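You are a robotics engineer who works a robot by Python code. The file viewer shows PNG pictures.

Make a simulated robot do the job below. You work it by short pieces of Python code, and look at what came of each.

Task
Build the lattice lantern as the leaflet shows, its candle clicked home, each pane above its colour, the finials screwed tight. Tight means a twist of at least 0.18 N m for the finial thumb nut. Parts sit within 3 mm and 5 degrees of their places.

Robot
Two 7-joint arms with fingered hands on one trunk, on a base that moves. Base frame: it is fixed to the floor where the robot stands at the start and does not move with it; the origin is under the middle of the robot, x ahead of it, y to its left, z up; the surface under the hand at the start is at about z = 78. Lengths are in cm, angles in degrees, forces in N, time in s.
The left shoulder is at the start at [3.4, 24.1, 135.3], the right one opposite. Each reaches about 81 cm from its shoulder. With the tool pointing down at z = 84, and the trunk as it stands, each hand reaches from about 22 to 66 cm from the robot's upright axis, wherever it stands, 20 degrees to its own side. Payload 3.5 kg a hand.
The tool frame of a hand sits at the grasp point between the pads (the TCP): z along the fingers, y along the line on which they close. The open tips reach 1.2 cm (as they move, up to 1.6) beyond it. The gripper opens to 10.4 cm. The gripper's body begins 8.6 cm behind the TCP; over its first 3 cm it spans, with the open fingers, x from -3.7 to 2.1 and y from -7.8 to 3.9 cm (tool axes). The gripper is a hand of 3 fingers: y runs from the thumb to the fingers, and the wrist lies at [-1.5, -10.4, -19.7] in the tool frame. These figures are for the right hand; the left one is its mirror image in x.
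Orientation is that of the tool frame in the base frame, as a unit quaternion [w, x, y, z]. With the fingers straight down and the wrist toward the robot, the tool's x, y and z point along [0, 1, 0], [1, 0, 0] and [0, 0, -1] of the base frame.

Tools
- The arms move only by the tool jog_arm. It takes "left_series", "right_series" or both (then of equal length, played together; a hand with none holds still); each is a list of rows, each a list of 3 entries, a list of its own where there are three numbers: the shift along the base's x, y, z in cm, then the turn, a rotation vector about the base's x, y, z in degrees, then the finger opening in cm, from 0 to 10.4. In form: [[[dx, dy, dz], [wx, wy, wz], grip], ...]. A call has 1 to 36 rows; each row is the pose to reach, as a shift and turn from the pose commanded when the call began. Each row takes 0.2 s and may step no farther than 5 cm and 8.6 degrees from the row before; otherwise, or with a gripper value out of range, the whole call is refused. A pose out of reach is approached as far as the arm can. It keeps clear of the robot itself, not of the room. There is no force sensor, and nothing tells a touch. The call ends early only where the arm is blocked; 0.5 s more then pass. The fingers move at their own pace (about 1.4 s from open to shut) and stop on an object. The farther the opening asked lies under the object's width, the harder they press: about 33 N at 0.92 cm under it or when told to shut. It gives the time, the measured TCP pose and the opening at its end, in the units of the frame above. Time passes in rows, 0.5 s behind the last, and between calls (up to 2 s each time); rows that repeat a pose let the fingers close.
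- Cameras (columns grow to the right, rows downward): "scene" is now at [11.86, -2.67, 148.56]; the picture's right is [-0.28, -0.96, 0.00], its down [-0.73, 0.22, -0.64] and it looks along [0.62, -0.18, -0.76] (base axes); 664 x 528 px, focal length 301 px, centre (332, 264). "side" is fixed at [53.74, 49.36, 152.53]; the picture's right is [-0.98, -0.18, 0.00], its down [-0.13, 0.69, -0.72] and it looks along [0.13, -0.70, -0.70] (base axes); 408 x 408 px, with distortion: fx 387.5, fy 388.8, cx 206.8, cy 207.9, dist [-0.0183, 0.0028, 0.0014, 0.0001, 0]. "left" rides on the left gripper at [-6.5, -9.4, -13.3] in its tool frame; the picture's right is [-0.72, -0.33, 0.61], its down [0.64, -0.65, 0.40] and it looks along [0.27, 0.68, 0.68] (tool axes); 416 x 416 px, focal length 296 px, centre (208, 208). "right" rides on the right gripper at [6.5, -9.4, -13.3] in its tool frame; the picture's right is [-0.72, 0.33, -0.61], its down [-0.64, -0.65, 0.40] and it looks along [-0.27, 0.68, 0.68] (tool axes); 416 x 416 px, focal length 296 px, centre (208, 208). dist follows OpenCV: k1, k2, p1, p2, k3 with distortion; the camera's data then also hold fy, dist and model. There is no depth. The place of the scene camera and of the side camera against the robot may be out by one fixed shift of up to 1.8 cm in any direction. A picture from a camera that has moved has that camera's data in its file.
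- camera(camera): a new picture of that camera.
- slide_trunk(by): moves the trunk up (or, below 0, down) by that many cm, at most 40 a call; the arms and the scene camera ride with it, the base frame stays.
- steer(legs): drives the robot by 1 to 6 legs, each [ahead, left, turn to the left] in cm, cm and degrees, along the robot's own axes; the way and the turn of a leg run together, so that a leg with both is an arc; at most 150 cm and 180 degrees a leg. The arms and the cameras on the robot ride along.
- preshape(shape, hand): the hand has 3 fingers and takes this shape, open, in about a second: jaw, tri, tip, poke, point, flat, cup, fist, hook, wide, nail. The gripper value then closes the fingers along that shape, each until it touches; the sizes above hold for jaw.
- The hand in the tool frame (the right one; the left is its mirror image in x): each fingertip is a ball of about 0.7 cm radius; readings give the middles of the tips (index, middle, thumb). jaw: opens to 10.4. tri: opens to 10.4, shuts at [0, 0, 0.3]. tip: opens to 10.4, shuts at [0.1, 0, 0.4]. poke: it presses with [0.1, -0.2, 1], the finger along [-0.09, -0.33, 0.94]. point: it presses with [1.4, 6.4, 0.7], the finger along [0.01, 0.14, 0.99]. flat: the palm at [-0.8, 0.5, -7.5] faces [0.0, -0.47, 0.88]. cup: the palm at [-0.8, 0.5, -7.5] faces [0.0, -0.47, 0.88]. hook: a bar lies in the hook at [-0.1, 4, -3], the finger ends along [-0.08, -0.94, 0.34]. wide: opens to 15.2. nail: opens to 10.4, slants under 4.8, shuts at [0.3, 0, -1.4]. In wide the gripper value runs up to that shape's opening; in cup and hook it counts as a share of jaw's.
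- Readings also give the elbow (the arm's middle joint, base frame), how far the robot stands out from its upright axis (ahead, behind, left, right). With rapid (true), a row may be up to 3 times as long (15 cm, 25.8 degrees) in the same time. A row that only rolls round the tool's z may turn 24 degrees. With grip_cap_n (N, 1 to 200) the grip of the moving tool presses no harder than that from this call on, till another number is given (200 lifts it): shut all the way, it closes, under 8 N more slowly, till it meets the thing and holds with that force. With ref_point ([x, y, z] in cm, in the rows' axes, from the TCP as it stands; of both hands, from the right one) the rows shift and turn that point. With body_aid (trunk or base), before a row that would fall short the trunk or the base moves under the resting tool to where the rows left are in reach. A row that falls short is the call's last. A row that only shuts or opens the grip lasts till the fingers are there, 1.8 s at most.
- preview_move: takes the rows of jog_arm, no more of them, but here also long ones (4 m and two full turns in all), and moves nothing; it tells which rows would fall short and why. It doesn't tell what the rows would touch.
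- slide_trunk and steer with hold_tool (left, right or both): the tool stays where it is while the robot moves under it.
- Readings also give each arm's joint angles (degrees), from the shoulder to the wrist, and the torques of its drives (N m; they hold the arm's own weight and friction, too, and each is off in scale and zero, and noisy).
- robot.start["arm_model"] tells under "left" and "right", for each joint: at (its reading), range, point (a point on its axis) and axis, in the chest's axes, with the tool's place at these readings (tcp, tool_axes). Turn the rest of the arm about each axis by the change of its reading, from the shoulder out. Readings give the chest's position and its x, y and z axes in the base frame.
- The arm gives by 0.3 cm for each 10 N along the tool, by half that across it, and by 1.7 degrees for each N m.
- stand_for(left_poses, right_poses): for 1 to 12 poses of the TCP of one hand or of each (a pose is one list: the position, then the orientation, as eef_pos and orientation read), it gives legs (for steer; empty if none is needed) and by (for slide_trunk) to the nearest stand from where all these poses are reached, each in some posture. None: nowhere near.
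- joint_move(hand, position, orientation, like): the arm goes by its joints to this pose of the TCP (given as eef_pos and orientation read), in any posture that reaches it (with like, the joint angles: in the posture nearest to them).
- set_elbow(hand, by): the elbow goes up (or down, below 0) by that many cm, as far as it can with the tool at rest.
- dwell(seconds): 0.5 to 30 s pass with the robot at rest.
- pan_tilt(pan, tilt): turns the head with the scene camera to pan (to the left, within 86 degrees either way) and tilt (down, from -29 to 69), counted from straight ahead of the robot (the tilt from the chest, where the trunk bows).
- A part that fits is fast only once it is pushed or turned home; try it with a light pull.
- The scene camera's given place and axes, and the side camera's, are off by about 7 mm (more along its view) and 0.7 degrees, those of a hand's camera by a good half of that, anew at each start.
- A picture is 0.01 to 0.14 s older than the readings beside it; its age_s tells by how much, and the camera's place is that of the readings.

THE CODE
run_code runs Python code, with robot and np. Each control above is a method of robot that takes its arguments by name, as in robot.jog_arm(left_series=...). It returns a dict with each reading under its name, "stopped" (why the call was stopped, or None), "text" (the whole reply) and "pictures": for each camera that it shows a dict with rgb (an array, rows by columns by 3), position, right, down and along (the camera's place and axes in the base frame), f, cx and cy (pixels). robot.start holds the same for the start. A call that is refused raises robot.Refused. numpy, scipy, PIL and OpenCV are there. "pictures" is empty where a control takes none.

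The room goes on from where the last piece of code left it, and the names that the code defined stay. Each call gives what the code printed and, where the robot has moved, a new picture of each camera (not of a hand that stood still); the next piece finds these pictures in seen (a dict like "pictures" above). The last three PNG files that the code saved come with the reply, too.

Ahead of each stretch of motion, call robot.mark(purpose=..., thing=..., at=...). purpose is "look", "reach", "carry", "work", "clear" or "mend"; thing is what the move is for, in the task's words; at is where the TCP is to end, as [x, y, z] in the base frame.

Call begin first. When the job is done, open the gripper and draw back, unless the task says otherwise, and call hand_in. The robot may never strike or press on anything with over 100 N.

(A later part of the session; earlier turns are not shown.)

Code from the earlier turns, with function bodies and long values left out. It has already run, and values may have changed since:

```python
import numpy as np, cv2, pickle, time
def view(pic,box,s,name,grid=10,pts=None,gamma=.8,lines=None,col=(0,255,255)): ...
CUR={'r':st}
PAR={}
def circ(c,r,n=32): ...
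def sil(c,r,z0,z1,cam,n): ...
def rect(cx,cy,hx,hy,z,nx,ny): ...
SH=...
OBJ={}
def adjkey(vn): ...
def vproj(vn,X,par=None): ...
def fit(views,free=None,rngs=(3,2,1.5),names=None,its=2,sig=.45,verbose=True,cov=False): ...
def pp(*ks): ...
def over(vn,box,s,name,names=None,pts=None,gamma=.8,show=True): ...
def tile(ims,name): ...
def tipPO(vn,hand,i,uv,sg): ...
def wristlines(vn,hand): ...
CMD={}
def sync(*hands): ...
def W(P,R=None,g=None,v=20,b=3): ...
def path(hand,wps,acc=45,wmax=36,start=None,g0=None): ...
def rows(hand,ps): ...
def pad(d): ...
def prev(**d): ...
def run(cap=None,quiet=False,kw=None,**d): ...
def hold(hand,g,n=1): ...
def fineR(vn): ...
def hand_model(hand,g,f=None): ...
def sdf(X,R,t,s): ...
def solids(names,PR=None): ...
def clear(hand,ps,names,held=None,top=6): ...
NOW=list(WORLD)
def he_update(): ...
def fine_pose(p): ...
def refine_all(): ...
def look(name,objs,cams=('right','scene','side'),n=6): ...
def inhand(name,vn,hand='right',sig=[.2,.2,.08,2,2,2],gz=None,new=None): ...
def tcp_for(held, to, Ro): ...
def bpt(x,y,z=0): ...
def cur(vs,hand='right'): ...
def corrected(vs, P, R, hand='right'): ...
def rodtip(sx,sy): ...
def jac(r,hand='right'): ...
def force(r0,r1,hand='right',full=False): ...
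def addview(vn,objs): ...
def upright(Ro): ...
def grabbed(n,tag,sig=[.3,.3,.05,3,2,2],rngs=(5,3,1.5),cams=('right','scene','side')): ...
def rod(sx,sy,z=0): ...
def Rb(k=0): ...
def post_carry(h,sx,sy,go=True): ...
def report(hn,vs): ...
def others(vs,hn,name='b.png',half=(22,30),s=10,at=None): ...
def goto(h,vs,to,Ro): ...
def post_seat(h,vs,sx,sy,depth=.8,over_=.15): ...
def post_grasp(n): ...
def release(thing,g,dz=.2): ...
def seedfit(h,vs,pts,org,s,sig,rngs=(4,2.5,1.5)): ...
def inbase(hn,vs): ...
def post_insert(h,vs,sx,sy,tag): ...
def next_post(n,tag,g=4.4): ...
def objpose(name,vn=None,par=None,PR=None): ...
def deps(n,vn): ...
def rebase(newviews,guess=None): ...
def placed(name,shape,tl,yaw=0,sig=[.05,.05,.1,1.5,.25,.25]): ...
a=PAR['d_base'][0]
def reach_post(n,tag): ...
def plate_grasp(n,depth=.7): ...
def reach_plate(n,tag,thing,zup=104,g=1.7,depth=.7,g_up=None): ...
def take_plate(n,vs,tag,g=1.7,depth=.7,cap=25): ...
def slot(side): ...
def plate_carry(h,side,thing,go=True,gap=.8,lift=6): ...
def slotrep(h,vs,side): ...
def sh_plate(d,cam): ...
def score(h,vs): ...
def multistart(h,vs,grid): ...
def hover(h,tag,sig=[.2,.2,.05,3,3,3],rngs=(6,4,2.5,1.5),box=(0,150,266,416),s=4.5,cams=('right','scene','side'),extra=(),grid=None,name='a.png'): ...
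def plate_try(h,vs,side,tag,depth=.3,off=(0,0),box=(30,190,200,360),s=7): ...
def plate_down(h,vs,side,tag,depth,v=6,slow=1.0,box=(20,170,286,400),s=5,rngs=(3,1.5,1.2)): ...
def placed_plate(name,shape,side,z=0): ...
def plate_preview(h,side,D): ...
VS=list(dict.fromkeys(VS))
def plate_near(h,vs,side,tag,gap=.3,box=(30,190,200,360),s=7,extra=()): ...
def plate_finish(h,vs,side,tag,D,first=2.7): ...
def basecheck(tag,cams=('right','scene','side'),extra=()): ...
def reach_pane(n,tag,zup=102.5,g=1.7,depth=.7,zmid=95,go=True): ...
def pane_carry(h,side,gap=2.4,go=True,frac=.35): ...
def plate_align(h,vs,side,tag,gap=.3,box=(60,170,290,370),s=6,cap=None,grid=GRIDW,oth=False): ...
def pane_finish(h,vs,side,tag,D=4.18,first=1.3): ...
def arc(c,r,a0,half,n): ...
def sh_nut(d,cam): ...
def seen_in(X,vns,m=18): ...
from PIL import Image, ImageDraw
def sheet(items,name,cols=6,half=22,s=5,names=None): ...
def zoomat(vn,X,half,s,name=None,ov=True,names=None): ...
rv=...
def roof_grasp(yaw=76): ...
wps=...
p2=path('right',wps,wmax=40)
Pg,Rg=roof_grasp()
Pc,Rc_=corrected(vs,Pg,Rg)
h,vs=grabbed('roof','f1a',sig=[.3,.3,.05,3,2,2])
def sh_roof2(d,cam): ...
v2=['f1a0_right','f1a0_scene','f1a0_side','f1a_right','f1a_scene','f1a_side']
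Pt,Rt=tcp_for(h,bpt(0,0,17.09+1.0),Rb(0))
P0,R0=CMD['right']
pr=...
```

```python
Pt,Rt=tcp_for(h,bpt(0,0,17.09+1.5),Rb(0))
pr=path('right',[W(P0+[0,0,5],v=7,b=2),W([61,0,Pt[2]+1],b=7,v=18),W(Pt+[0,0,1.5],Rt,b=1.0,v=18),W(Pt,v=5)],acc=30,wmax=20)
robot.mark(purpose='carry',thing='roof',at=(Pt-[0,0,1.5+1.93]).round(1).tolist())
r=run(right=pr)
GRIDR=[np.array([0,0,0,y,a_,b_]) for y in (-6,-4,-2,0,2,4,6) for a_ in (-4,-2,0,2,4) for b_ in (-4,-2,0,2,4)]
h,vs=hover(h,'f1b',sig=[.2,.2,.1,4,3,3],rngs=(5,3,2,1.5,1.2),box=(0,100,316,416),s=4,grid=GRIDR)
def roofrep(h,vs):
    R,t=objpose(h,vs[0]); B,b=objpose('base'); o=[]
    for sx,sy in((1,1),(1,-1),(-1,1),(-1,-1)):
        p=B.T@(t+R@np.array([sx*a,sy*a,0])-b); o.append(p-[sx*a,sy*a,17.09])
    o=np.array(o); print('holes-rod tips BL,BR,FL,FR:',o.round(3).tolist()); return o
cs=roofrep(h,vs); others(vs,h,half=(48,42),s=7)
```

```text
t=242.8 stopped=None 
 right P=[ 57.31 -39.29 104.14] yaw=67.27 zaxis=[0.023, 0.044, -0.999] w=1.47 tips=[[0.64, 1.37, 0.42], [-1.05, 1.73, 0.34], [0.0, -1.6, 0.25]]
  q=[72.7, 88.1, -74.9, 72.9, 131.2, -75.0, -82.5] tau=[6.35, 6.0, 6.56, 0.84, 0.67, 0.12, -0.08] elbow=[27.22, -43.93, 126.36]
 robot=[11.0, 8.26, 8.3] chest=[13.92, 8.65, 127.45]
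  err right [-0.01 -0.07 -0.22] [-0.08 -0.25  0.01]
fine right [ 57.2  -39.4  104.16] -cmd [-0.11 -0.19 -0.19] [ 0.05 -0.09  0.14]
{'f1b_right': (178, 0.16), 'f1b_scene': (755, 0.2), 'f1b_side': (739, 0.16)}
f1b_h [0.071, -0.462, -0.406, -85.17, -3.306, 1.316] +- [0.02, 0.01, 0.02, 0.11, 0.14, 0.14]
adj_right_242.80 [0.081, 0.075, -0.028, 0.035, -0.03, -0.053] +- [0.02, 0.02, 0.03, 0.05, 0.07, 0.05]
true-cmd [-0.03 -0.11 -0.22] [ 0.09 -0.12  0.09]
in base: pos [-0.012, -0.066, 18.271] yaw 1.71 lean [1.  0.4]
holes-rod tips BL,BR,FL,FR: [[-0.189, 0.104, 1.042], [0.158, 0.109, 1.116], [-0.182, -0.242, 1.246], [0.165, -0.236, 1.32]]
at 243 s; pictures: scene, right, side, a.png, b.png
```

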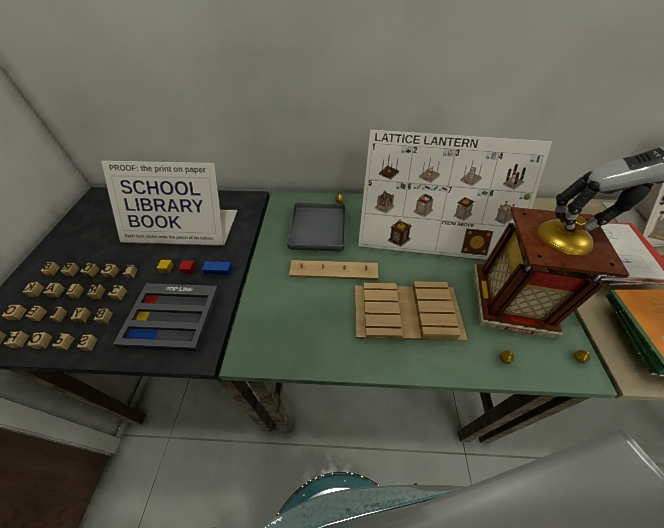

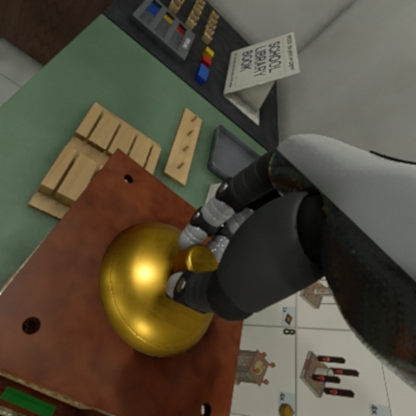

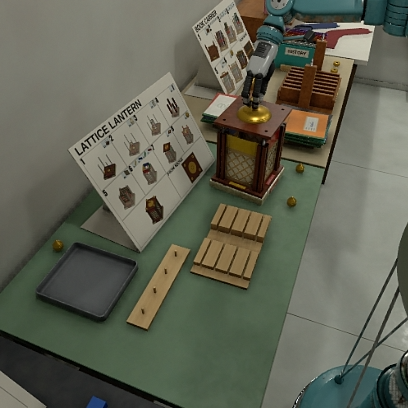

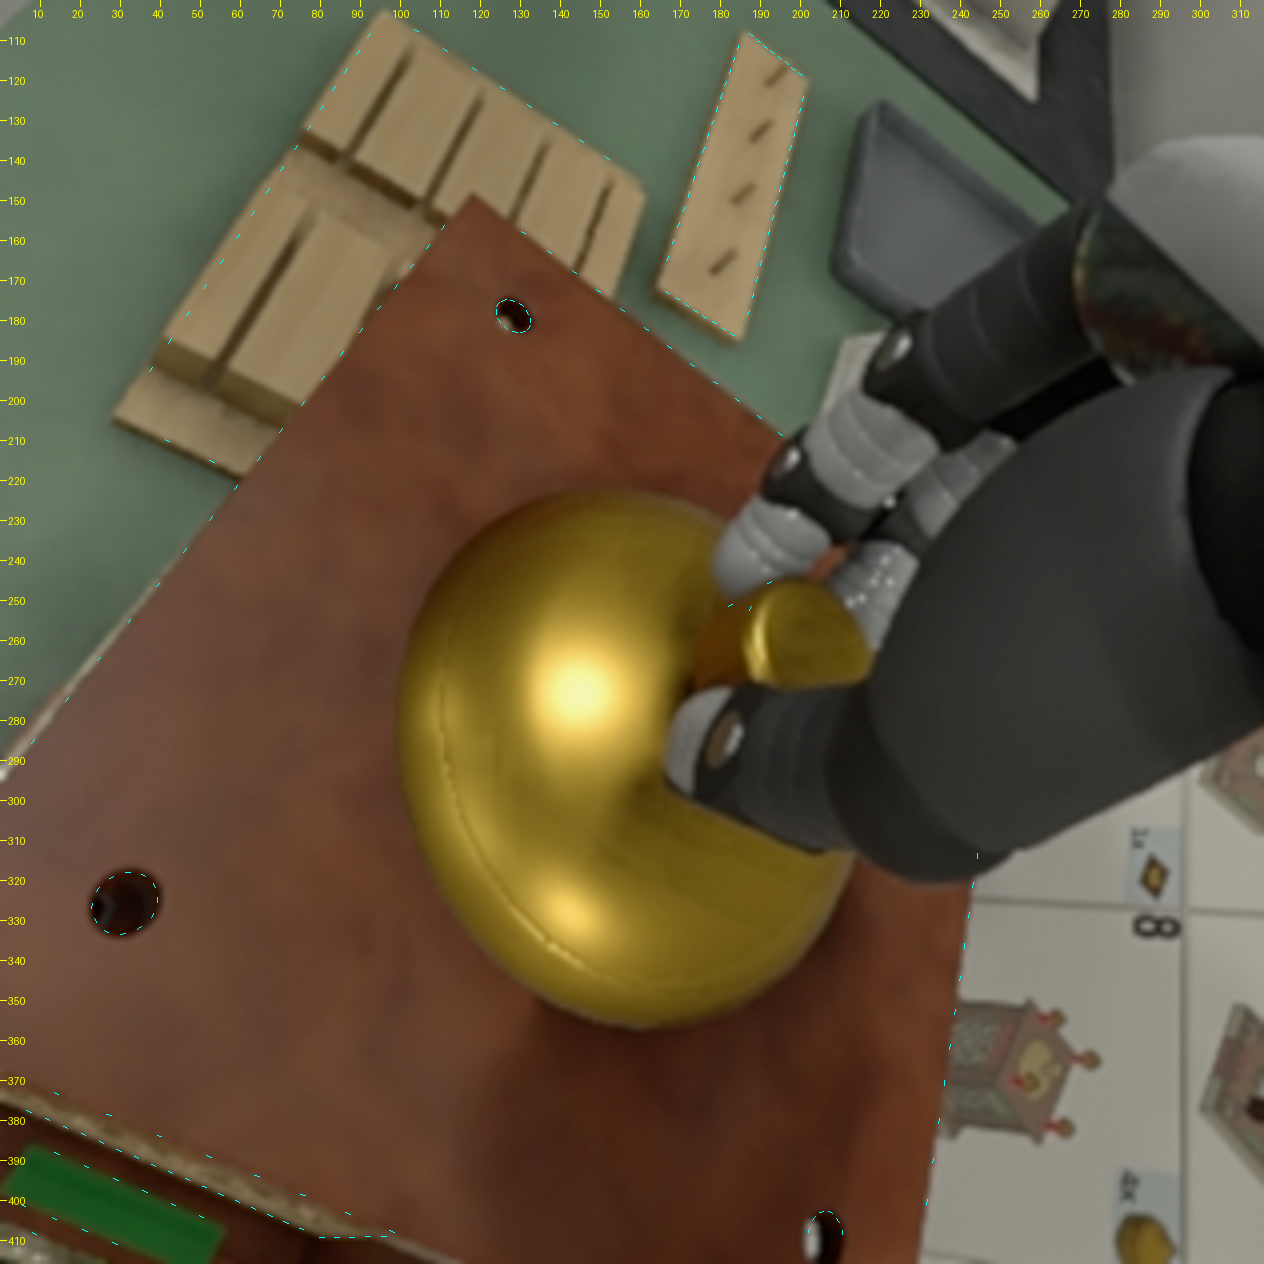

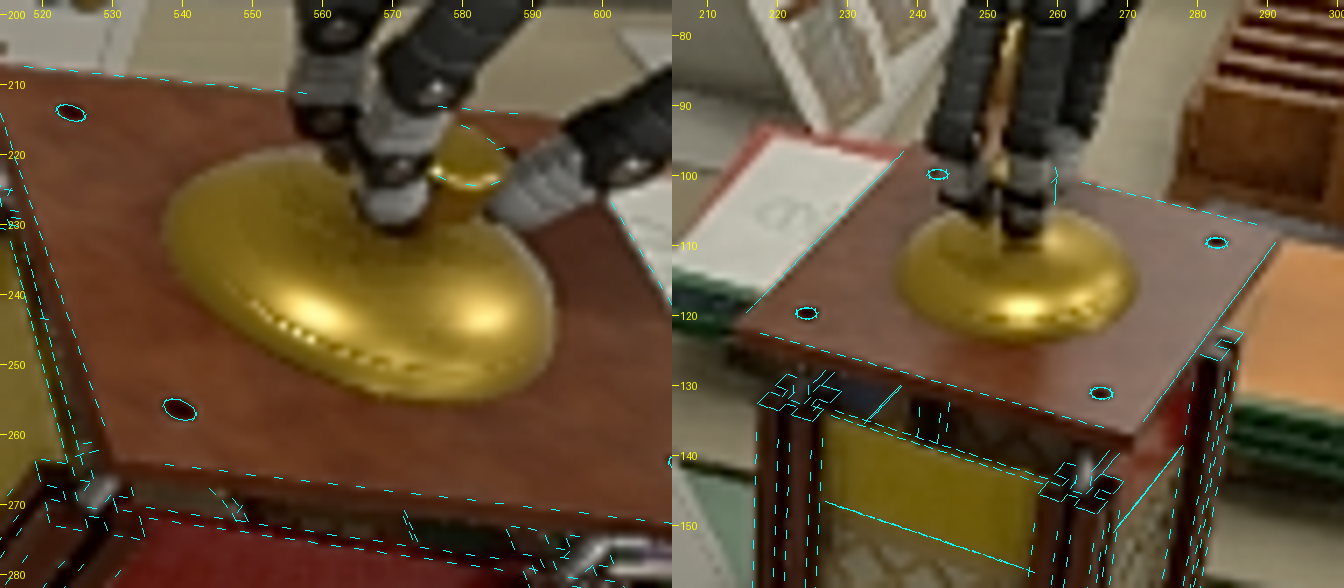

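```python
Pt,Rt=goto(h,vs,bpt(0,0,17.09+.3),Rb(0)); P0=CMD['right'][0]
r=run(right=path('right',[W([Pt[0],Pt[1],Pt[2]+.6],Rt,v=2,b=.2),W(Pt,v=2)],wmax=8))
h,vs=hover(h,'f1c',sig=[.15,.15,.08,2,2,2],rngs=(4,3,2,1.5,1.2),box=(0,100,316,416),s=4)
cs=roofrep(h,vs)
def holezoom(vs,h,name='b.png'):
    ims=[]
    for sx,sy in((-1,-1),(1,-1),(-1,1)):
        X=rod(sx,sy,17.09); u,v=np.ravel(vproj(vs[0],X)); R,t=objpose(h,vs[0])
        c1=circ(X,.22,14)[0]; c2=(circ([0,0,0],.353,20)[0]+[sx*a,sy*a,0])@R.T+t
        im=over(vs[0],(int(u-16),int(v-16),int(u+16),int(v+16)),14,'/tmp/t_.jpg',names=[h],gamma=.5).convert('RGB'); dr=ImageDraw.Draw(im)
        for pts,col in((c1,(255,0,255)),(c2,(255,255,0))):
            for p in vproj(vs[0],pts):
                x,y=(p[0]+OFFS-int(u-16))*14,(p[1]+OFFS-int(v-16))*14; dr.ellipse([x-1.5,y-1.5,x+1.5,y+1.5],fill=col)
        ims.append(im)
    tile(ims,name)
OFFS=0.0
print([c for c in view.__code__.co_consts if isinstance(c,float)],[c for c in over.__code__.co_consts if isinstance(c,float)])
holezoom(vs,h)
```

```text
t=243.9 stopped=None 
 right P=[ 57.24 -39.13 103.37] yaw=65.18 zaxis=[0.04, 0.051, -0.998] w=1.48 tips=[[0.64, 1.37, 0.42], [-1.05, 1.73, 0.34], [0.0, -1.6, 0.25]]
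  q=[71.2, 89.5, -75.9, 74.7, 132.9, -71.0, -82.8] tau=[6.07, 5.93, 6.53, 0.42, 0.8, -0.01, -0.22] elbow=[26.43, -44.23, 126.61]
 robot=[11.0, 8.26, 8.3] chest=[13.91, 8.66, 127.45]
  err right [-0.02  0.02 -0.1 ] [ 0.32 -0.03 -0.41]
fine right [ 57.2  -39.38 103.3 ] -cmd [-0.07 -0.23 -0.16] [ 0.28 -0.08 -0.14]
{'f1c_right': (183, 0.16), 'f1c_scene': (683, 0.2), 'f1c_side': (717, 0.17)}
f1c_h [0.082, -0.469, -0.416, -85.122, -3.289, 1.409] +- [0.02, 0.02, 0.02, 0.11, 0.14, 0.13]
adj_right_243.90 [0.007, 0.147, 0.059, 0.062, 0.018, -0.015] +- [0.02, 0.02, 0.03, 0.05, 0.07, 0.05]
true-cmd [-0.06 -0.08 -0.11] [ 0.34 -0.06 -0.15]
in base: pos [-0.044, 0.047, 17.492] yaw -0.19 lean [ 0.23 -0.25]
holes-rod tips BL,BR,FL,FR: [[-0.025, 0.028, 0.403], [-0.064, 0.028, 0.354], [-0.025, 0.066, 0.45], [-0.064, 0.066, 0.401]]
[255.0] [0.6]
at 244 s; pictures: scene, right, side, a.png, b.png
```

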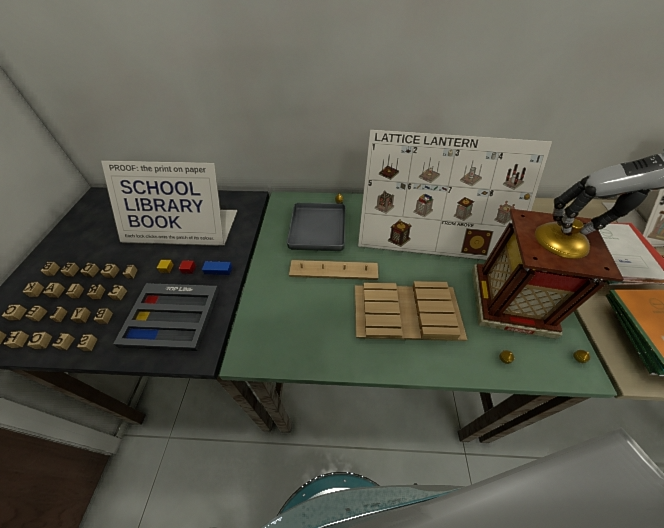

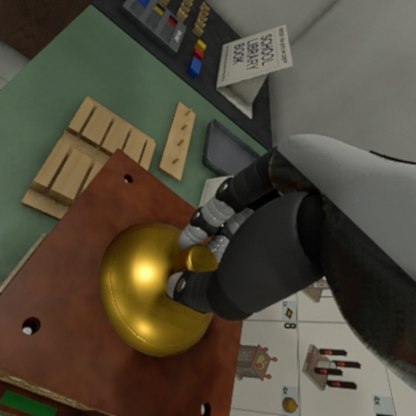

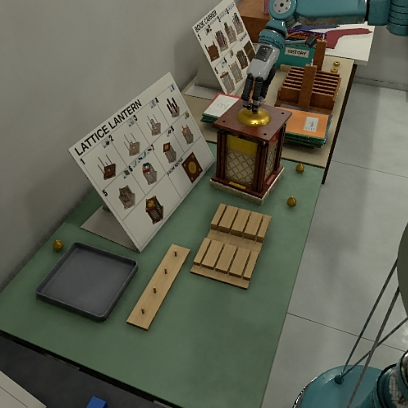

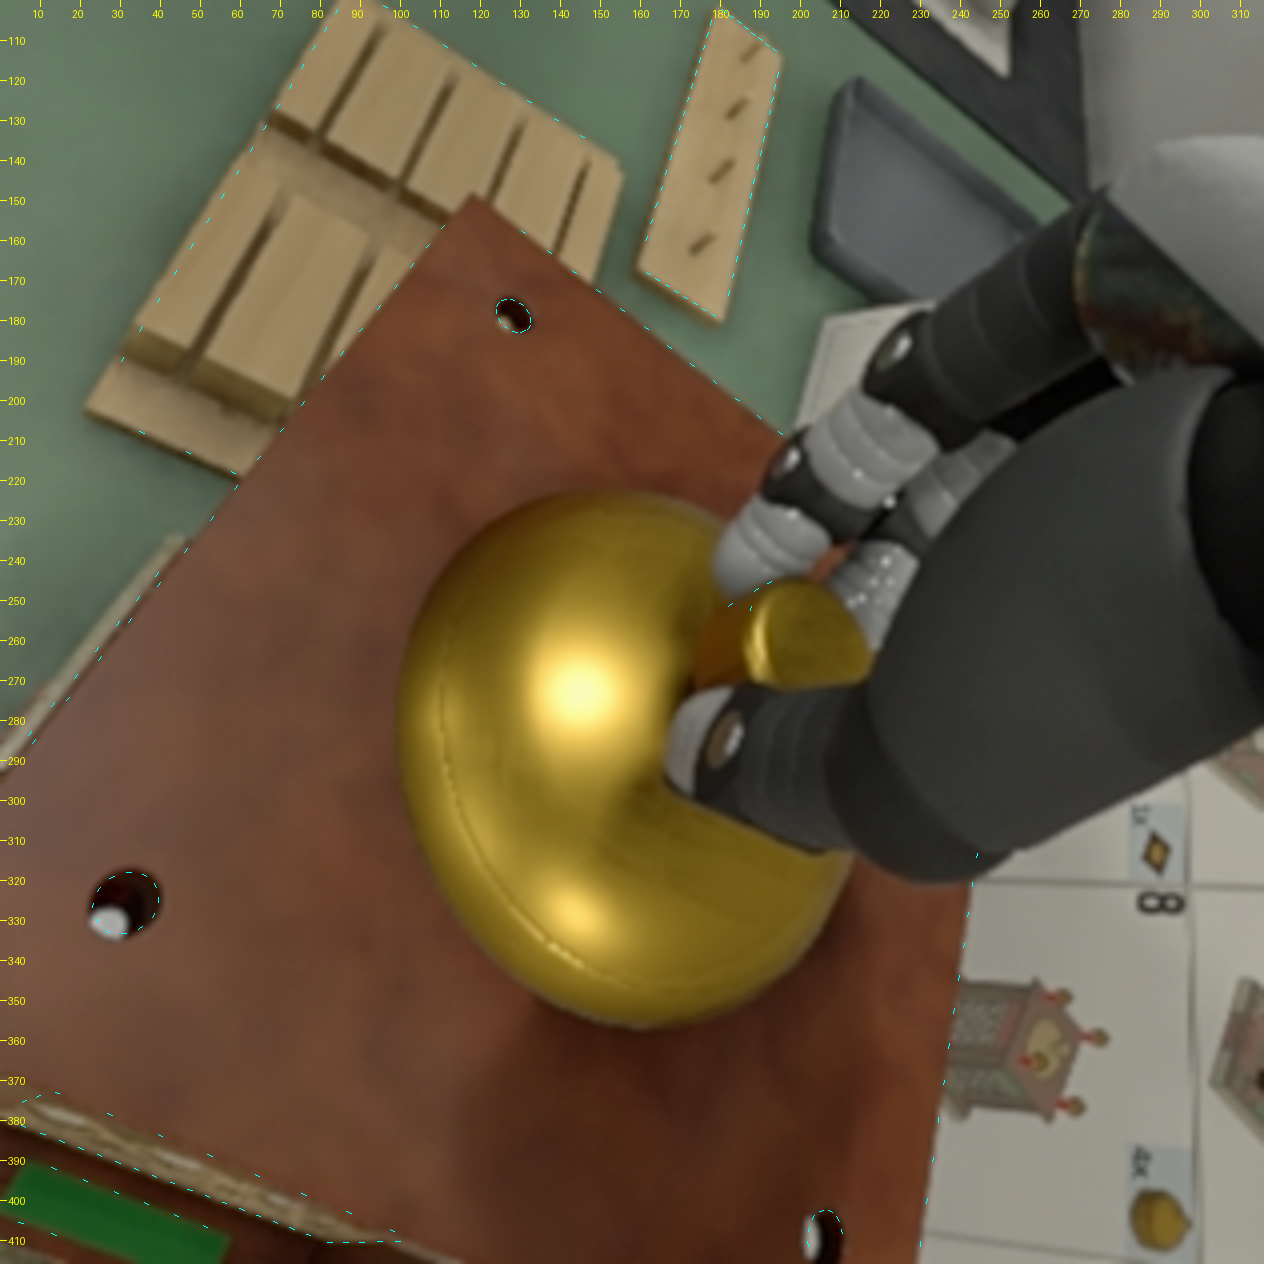

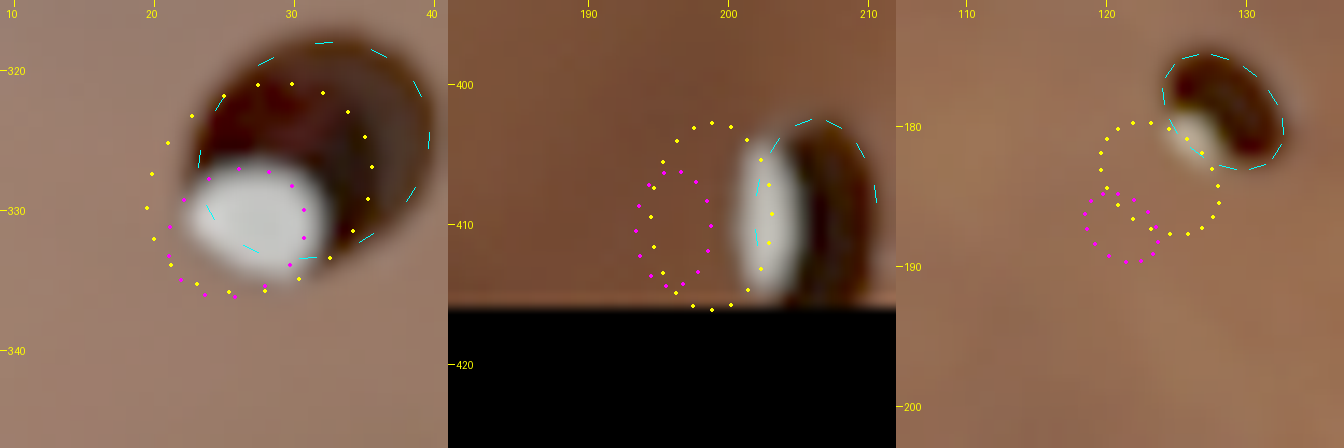

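```python
Pt,Rt=goto(h,vs,bpt(0,0,17.09),Rb(0)); r0=CUR['r']
r=run(right=path('right',[W(Pt+[0,0,.2],Rt,v=1,b=.02),W(Pt-[0,0,.5],Rt,v=1.2)],wmax=8)); print('F',force(r0,r)[0])
h,vs=hover(h,'f1d',sig=[.15,.15,.15,2,2,2],rngs=(4,3,2,1.5,1.2),box=(0,100,316,416),s=4)
cs=roofrep(h,vs); holezoom(vs,h)
```

```text
t=245.1 stopped=None 
 right P=[ 57.3  -39.16 102.58] yaw=66.01 zaxis=[0.038, 0.043, -0.998] w=1.52 tips=[[0.71, 1.23, 0.36], [-1.15, 1.55, 0.41], [0.09, -1.7, 0.25]]
  q=[70.5, 89.0, -76.3, 74.5, 132.9, -70.3, -83.9] tau=[6.21, 5.97, 6.66, 0.13, 0.63, 0.04, -0.14] elbow=[26.86, -44.11, 126.41]
 robot=[11.0, 8.26, 8.3] chest=[13.91, 8.65, 127.45]
  err right [0.02 0.02 0.02] [0.17 0.18 0.23]
F [ 0.01 -0.71  0.06]
fine right [ 57.24 -39.34 102.58] -cmd [-0.04 -0.16  0.02] [0.23 0.16 0.25]
{'f1d_right': (188, 0.17), 'f1d_scene': (624, 0.22), 'f1d_side': (675, 0.16)}
f1d_h [0.046, -0.391, -0.395, -86.422, -2.394, -0.437] +- [0.02, 0.02, 0.02, 0.1, 0.14, 0.14]
adj_right_245.10 [-0.028, 0.079, -0.065, -0.04, 0.054, -0.018] +- [0.02, 0.02, 0.03, 0.05, 0.07, 0.05]
true-cmd [-0.07 -0.08 -0.05] [0.19 0.21 0.23]
in base: pos [0.031, 0.018, 16.667] yaw -0.97 lean [-1.58 -0.66]
holes-rod tips BL,BR,FL,FR: [[0.124, -0.081, -0.195], [-0.068, -0.078, -0.333], [0.13, 0.115, -0.512], [-0.062, 0.117, -0.65]]
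at 245 s; pictures: scene, right, side, a.png, b.png
```

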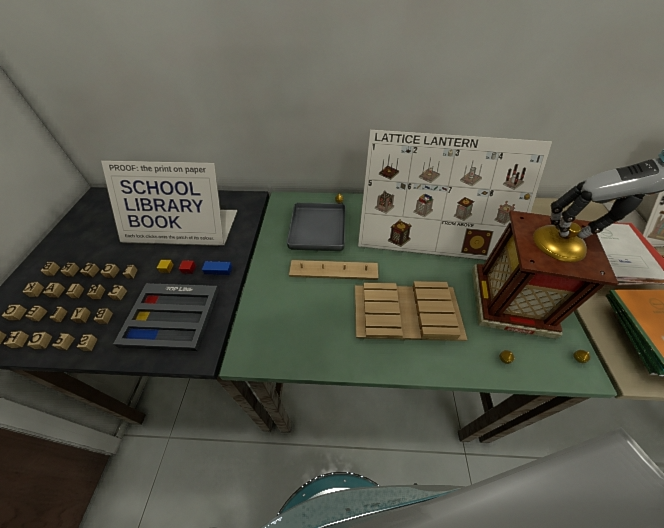

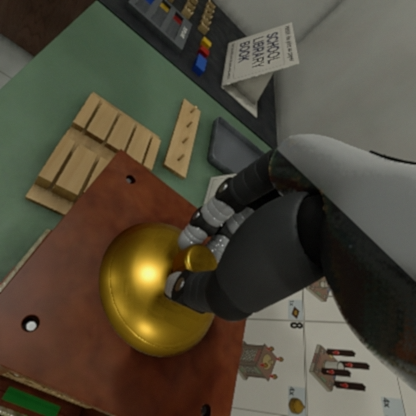

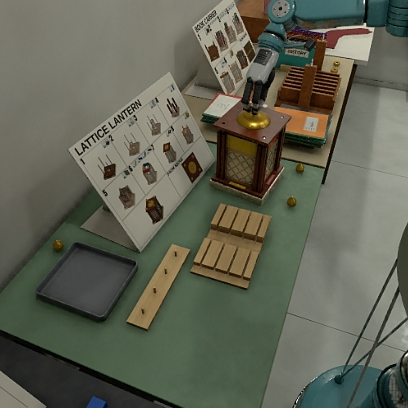

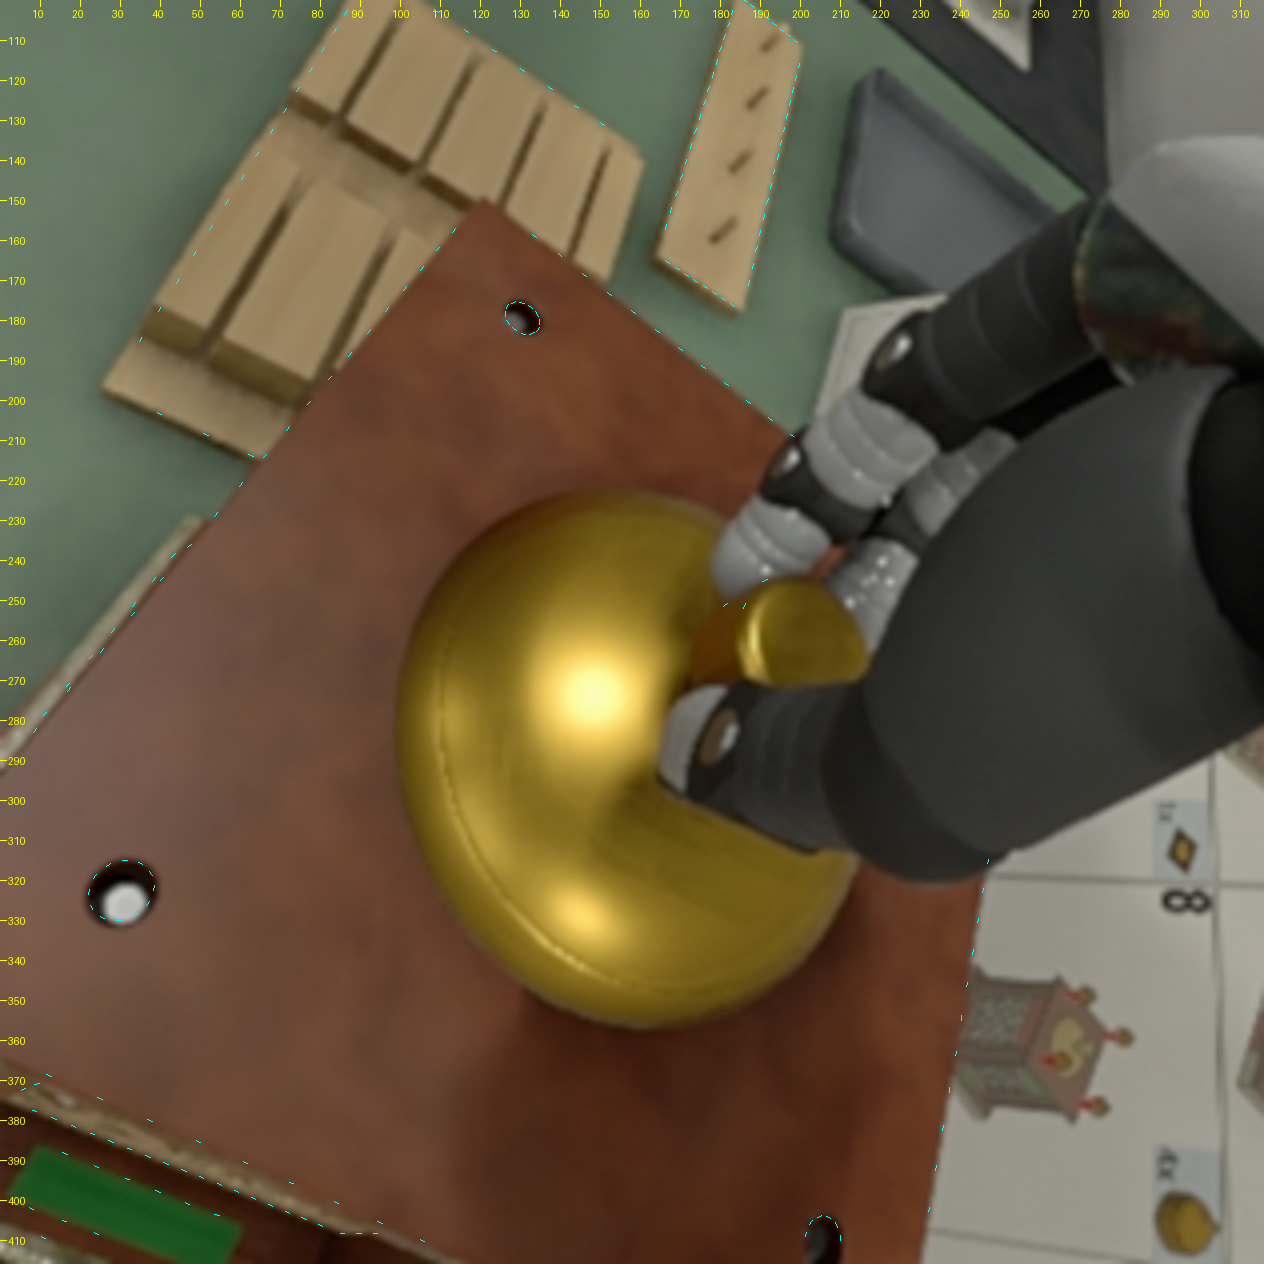

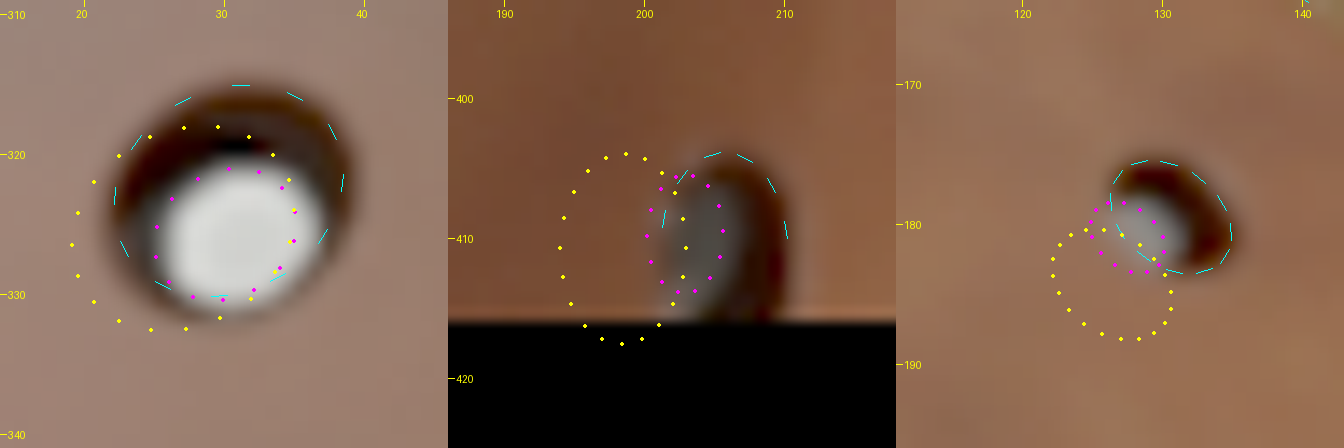

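```python
PAR[h][4:6]=(PAR['f1c_h'][4:6]+PAR['f1d_h'][4:6])/2
Pt,Rt=goto(h,vs,bpt(0,0,17.09),Rb(0)); r0=CUR['r']; P0=CMD['right'][0]
r=run(right=path('right',[W([Pt[0],Pt[1],P0[2]],Rt,v=1,b=.02),W(Pt-[0,0,1.0],Rt,v=1.2)],wmax=6)); print('F',force(r0,r)[0])
h,vs=hover(h,'f1e',sig=[.15,.15,.15,2,2,2],rngs=(4,3,2,1.5,1.2),box=(0,100,316,416),s=4)
cs=roofrep(h,vs); others(vs,h,half=(48,42),s=7)
```

```text
t=246.4 stopped=None 
 right P=[ 57.26 -39.4  102.04] yaw=66.58 zaxis=[0.026, 0.048, -0.999] w=1.51 tips=[[0.71, 1.23, 0.36], [-1.15, 1.55, 0.41], [0.09, -1.7, 0.25]]
  q=[70.0, 87.9, -76.5, 72.8, 133.0, -71.0, -84.8] tau=[6.54, 6.49, 6.59, 0.63, 0.75, 0.07, -0.17] elbow=[27.19, -44.16, 126.32]
 robot=[11.0, 8.26, 8.3] chest=[13.91, 8.65, 127.45]
  err right [-0.12 -0.21  0.05] [ 0.41  0.13 -0.11]
F [0.05 0.21 0.53]
fine right [ 57.4  -39.36 102.08] -cmd [ 0.02 -0.17  0.09] [ 0.26  0.06 -0.14]
{'f1e_right': (172, 0.16), 'f1e_scene': (591, 0.22), 'f1e_side': (618, 0.16)}
f1e_h [0.046, -0.388, -0.431, -86.597, -2.25, 0.181] +- [0.02, 0.02, 0.02, 0.11, 0.14, 0.15]
adj_right_246.40 [-0.061, 0.013, -0.111, -0.029, 0.009, -0.043] +- [0.02, 0.02, 0.03, 0.05, 0.07, 0.05]
true-cmd [-0.04 -0.16 -0.02] [ 0.23  0.07 -0.18]
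in base: pos [0.082, -0.007, 16.082] yaw -0.59 lean [-0.43 -0.68]
holes-rod tips BL,BR,FL,FR: [[0.141, -0.068, -0.896], [0.022, -0.067, -1.035], [0.141, 0.052, -0.981], [0.023, 0.053, -1.12]]
at 246 s; pictures: scene, right, side, a.png, b.png
```

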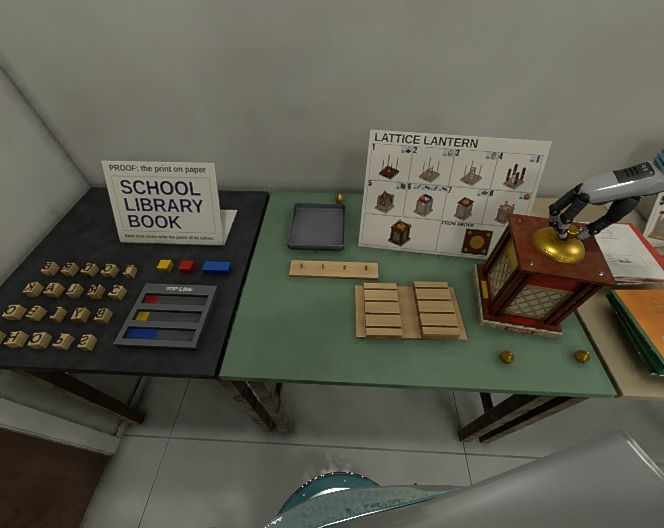

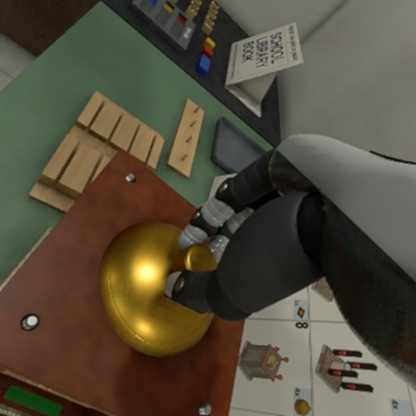

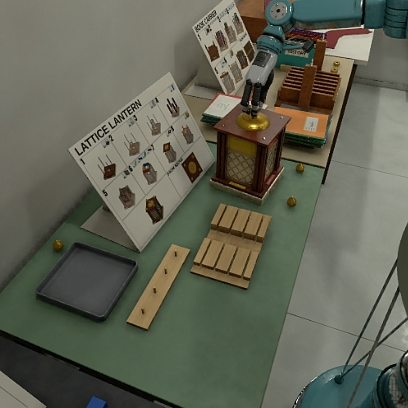

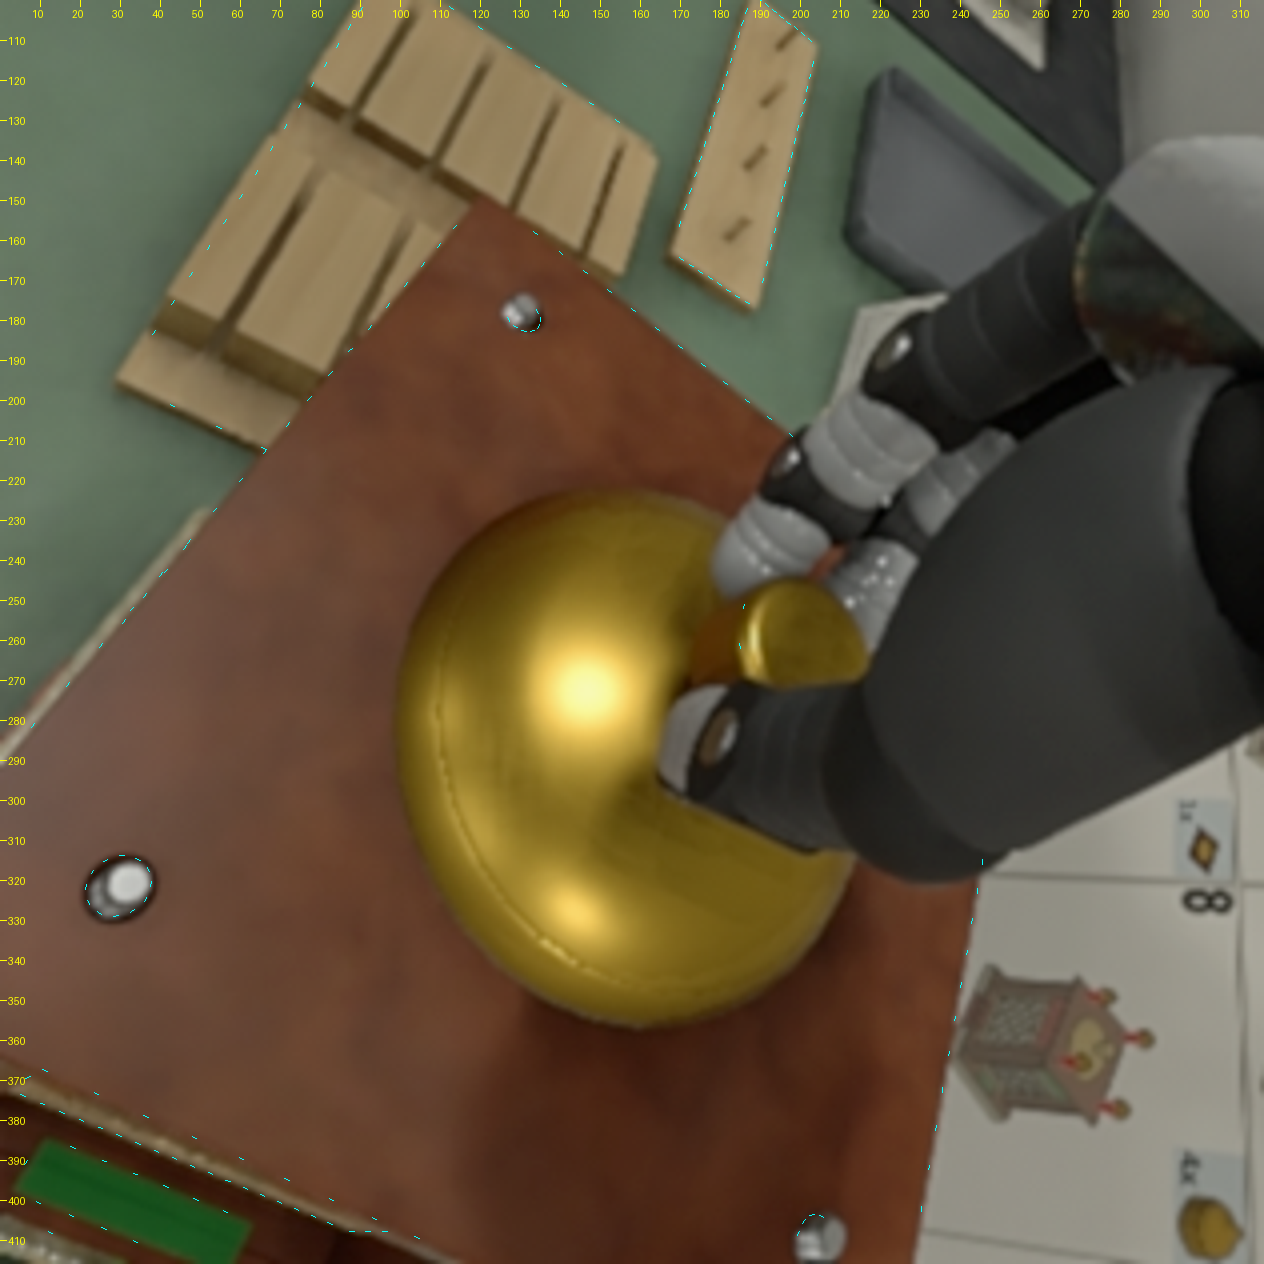

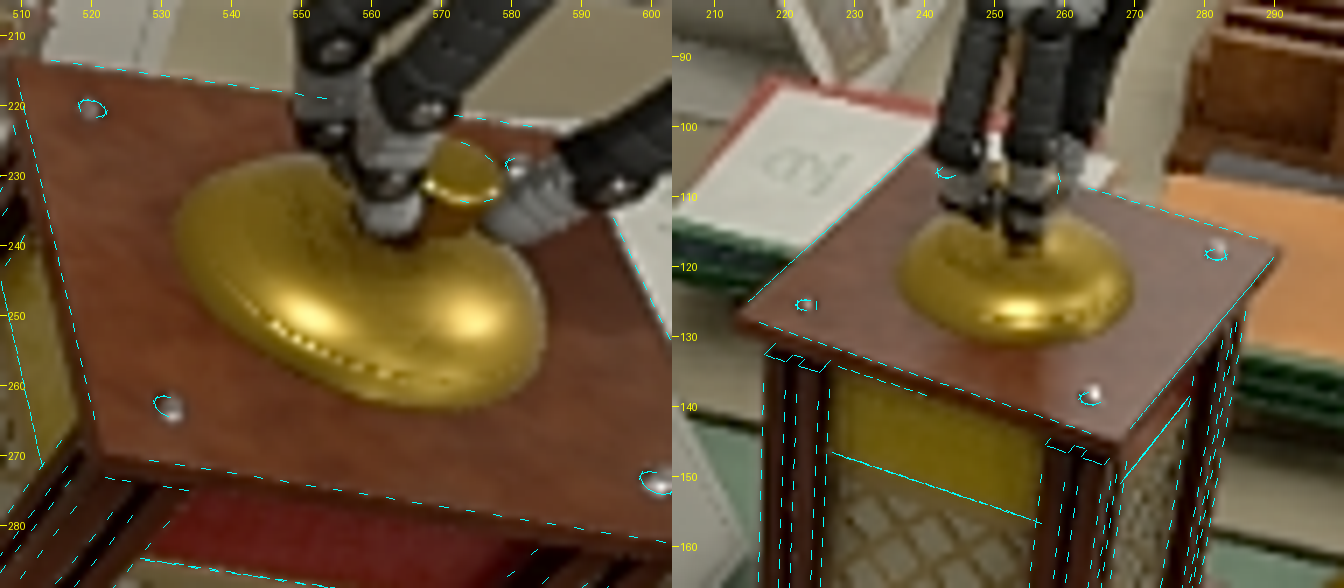

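```python
Pt,Rt=goto(h,vs,bpt(0,0,15.16),Rb(0)); r0=CUR['r']; P0=CMD['right'][0]
r=run(right=path('right',[W([Pt[0],Pt[1],P0[2]-.3],Rt,v=1.5,b=.05),W(Pt-[0,0,.12],Rt,v=1.5)],wmax=6)); print('F',force(r0,r)[0])
h,vs=hover(h,'f1f',sig=[.15,.15,.15,2,2,2],rngs=(4,3,2,1.5,1.2),box=(0,100,316,416),s=4)
cs=roofrep(h,vs); others(vs,h,half=(48,42),s=7)
```

```text
t=247.5 stopped=None 
 right P=[ 57.34 -39.12 101.17] yaw=67.05 zaxis=[0.022, 0.038, -0.999] w=1.52 tips=[[0.65, 1.31, 0.45], [-1.15, 1.55, 0.41], [0.09, -1.7, 0.25]]
  q=[69.2, 87.0, -76.8, 72.0, 132.9, -70.7, -85.6] tau=[4.77, 5.96, 4.55, 0.93, 0.28, 0.22, -0.25] elbow=[27.48, -43.83, 125.99]
 robot=[10.99, 8.26, 8.3] chest=[13.84, 8.69, 127.46]
  err right [-0.01 -0.01  0.22] [ 0.37 -0.28 -0.23]
F [ 0.61  0.45 -5.71]
fine right [ 57.29 -39.27 101.1 ] -cmd [-0.06 -0.15  0.15] [ 0.35 -0.15 -0.36]
{'f1f_right': (173, 0.15), 'f1f_scene': (582, 0.21), 'f1f_side': (585, 0.17)}
f1f_h [0.014, -0.446, -0.379, -87.162, -2.399, 0.053] +- [0.02, 0.02, 0.02, 0.11, 0.15, 0.15]
adj_right_247.50 [0.016, 0.06, 0.002, -0.034, 0.056, 0.075] +- [0.02, 0.02, 0.03, 0.05, 0.07, 0.05]
true-cmd [-0.04 -0.09  0.15] [ 0.31 -0.09 -0.29]
in base: pos [0.046, 0.021, 15.261] yaw -0.67 lean [-0.23  0.02]
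holes-rod tips BL,BR,FL,FR: [[0.113, -0.047, -1.807], [-0.023, -0.046, -1.804], [0.114, 0.088, -1.853], [-0.022, 0.089, -1.85]]
at 248 s; pictures: scene, right, side, a.png, b.png
```

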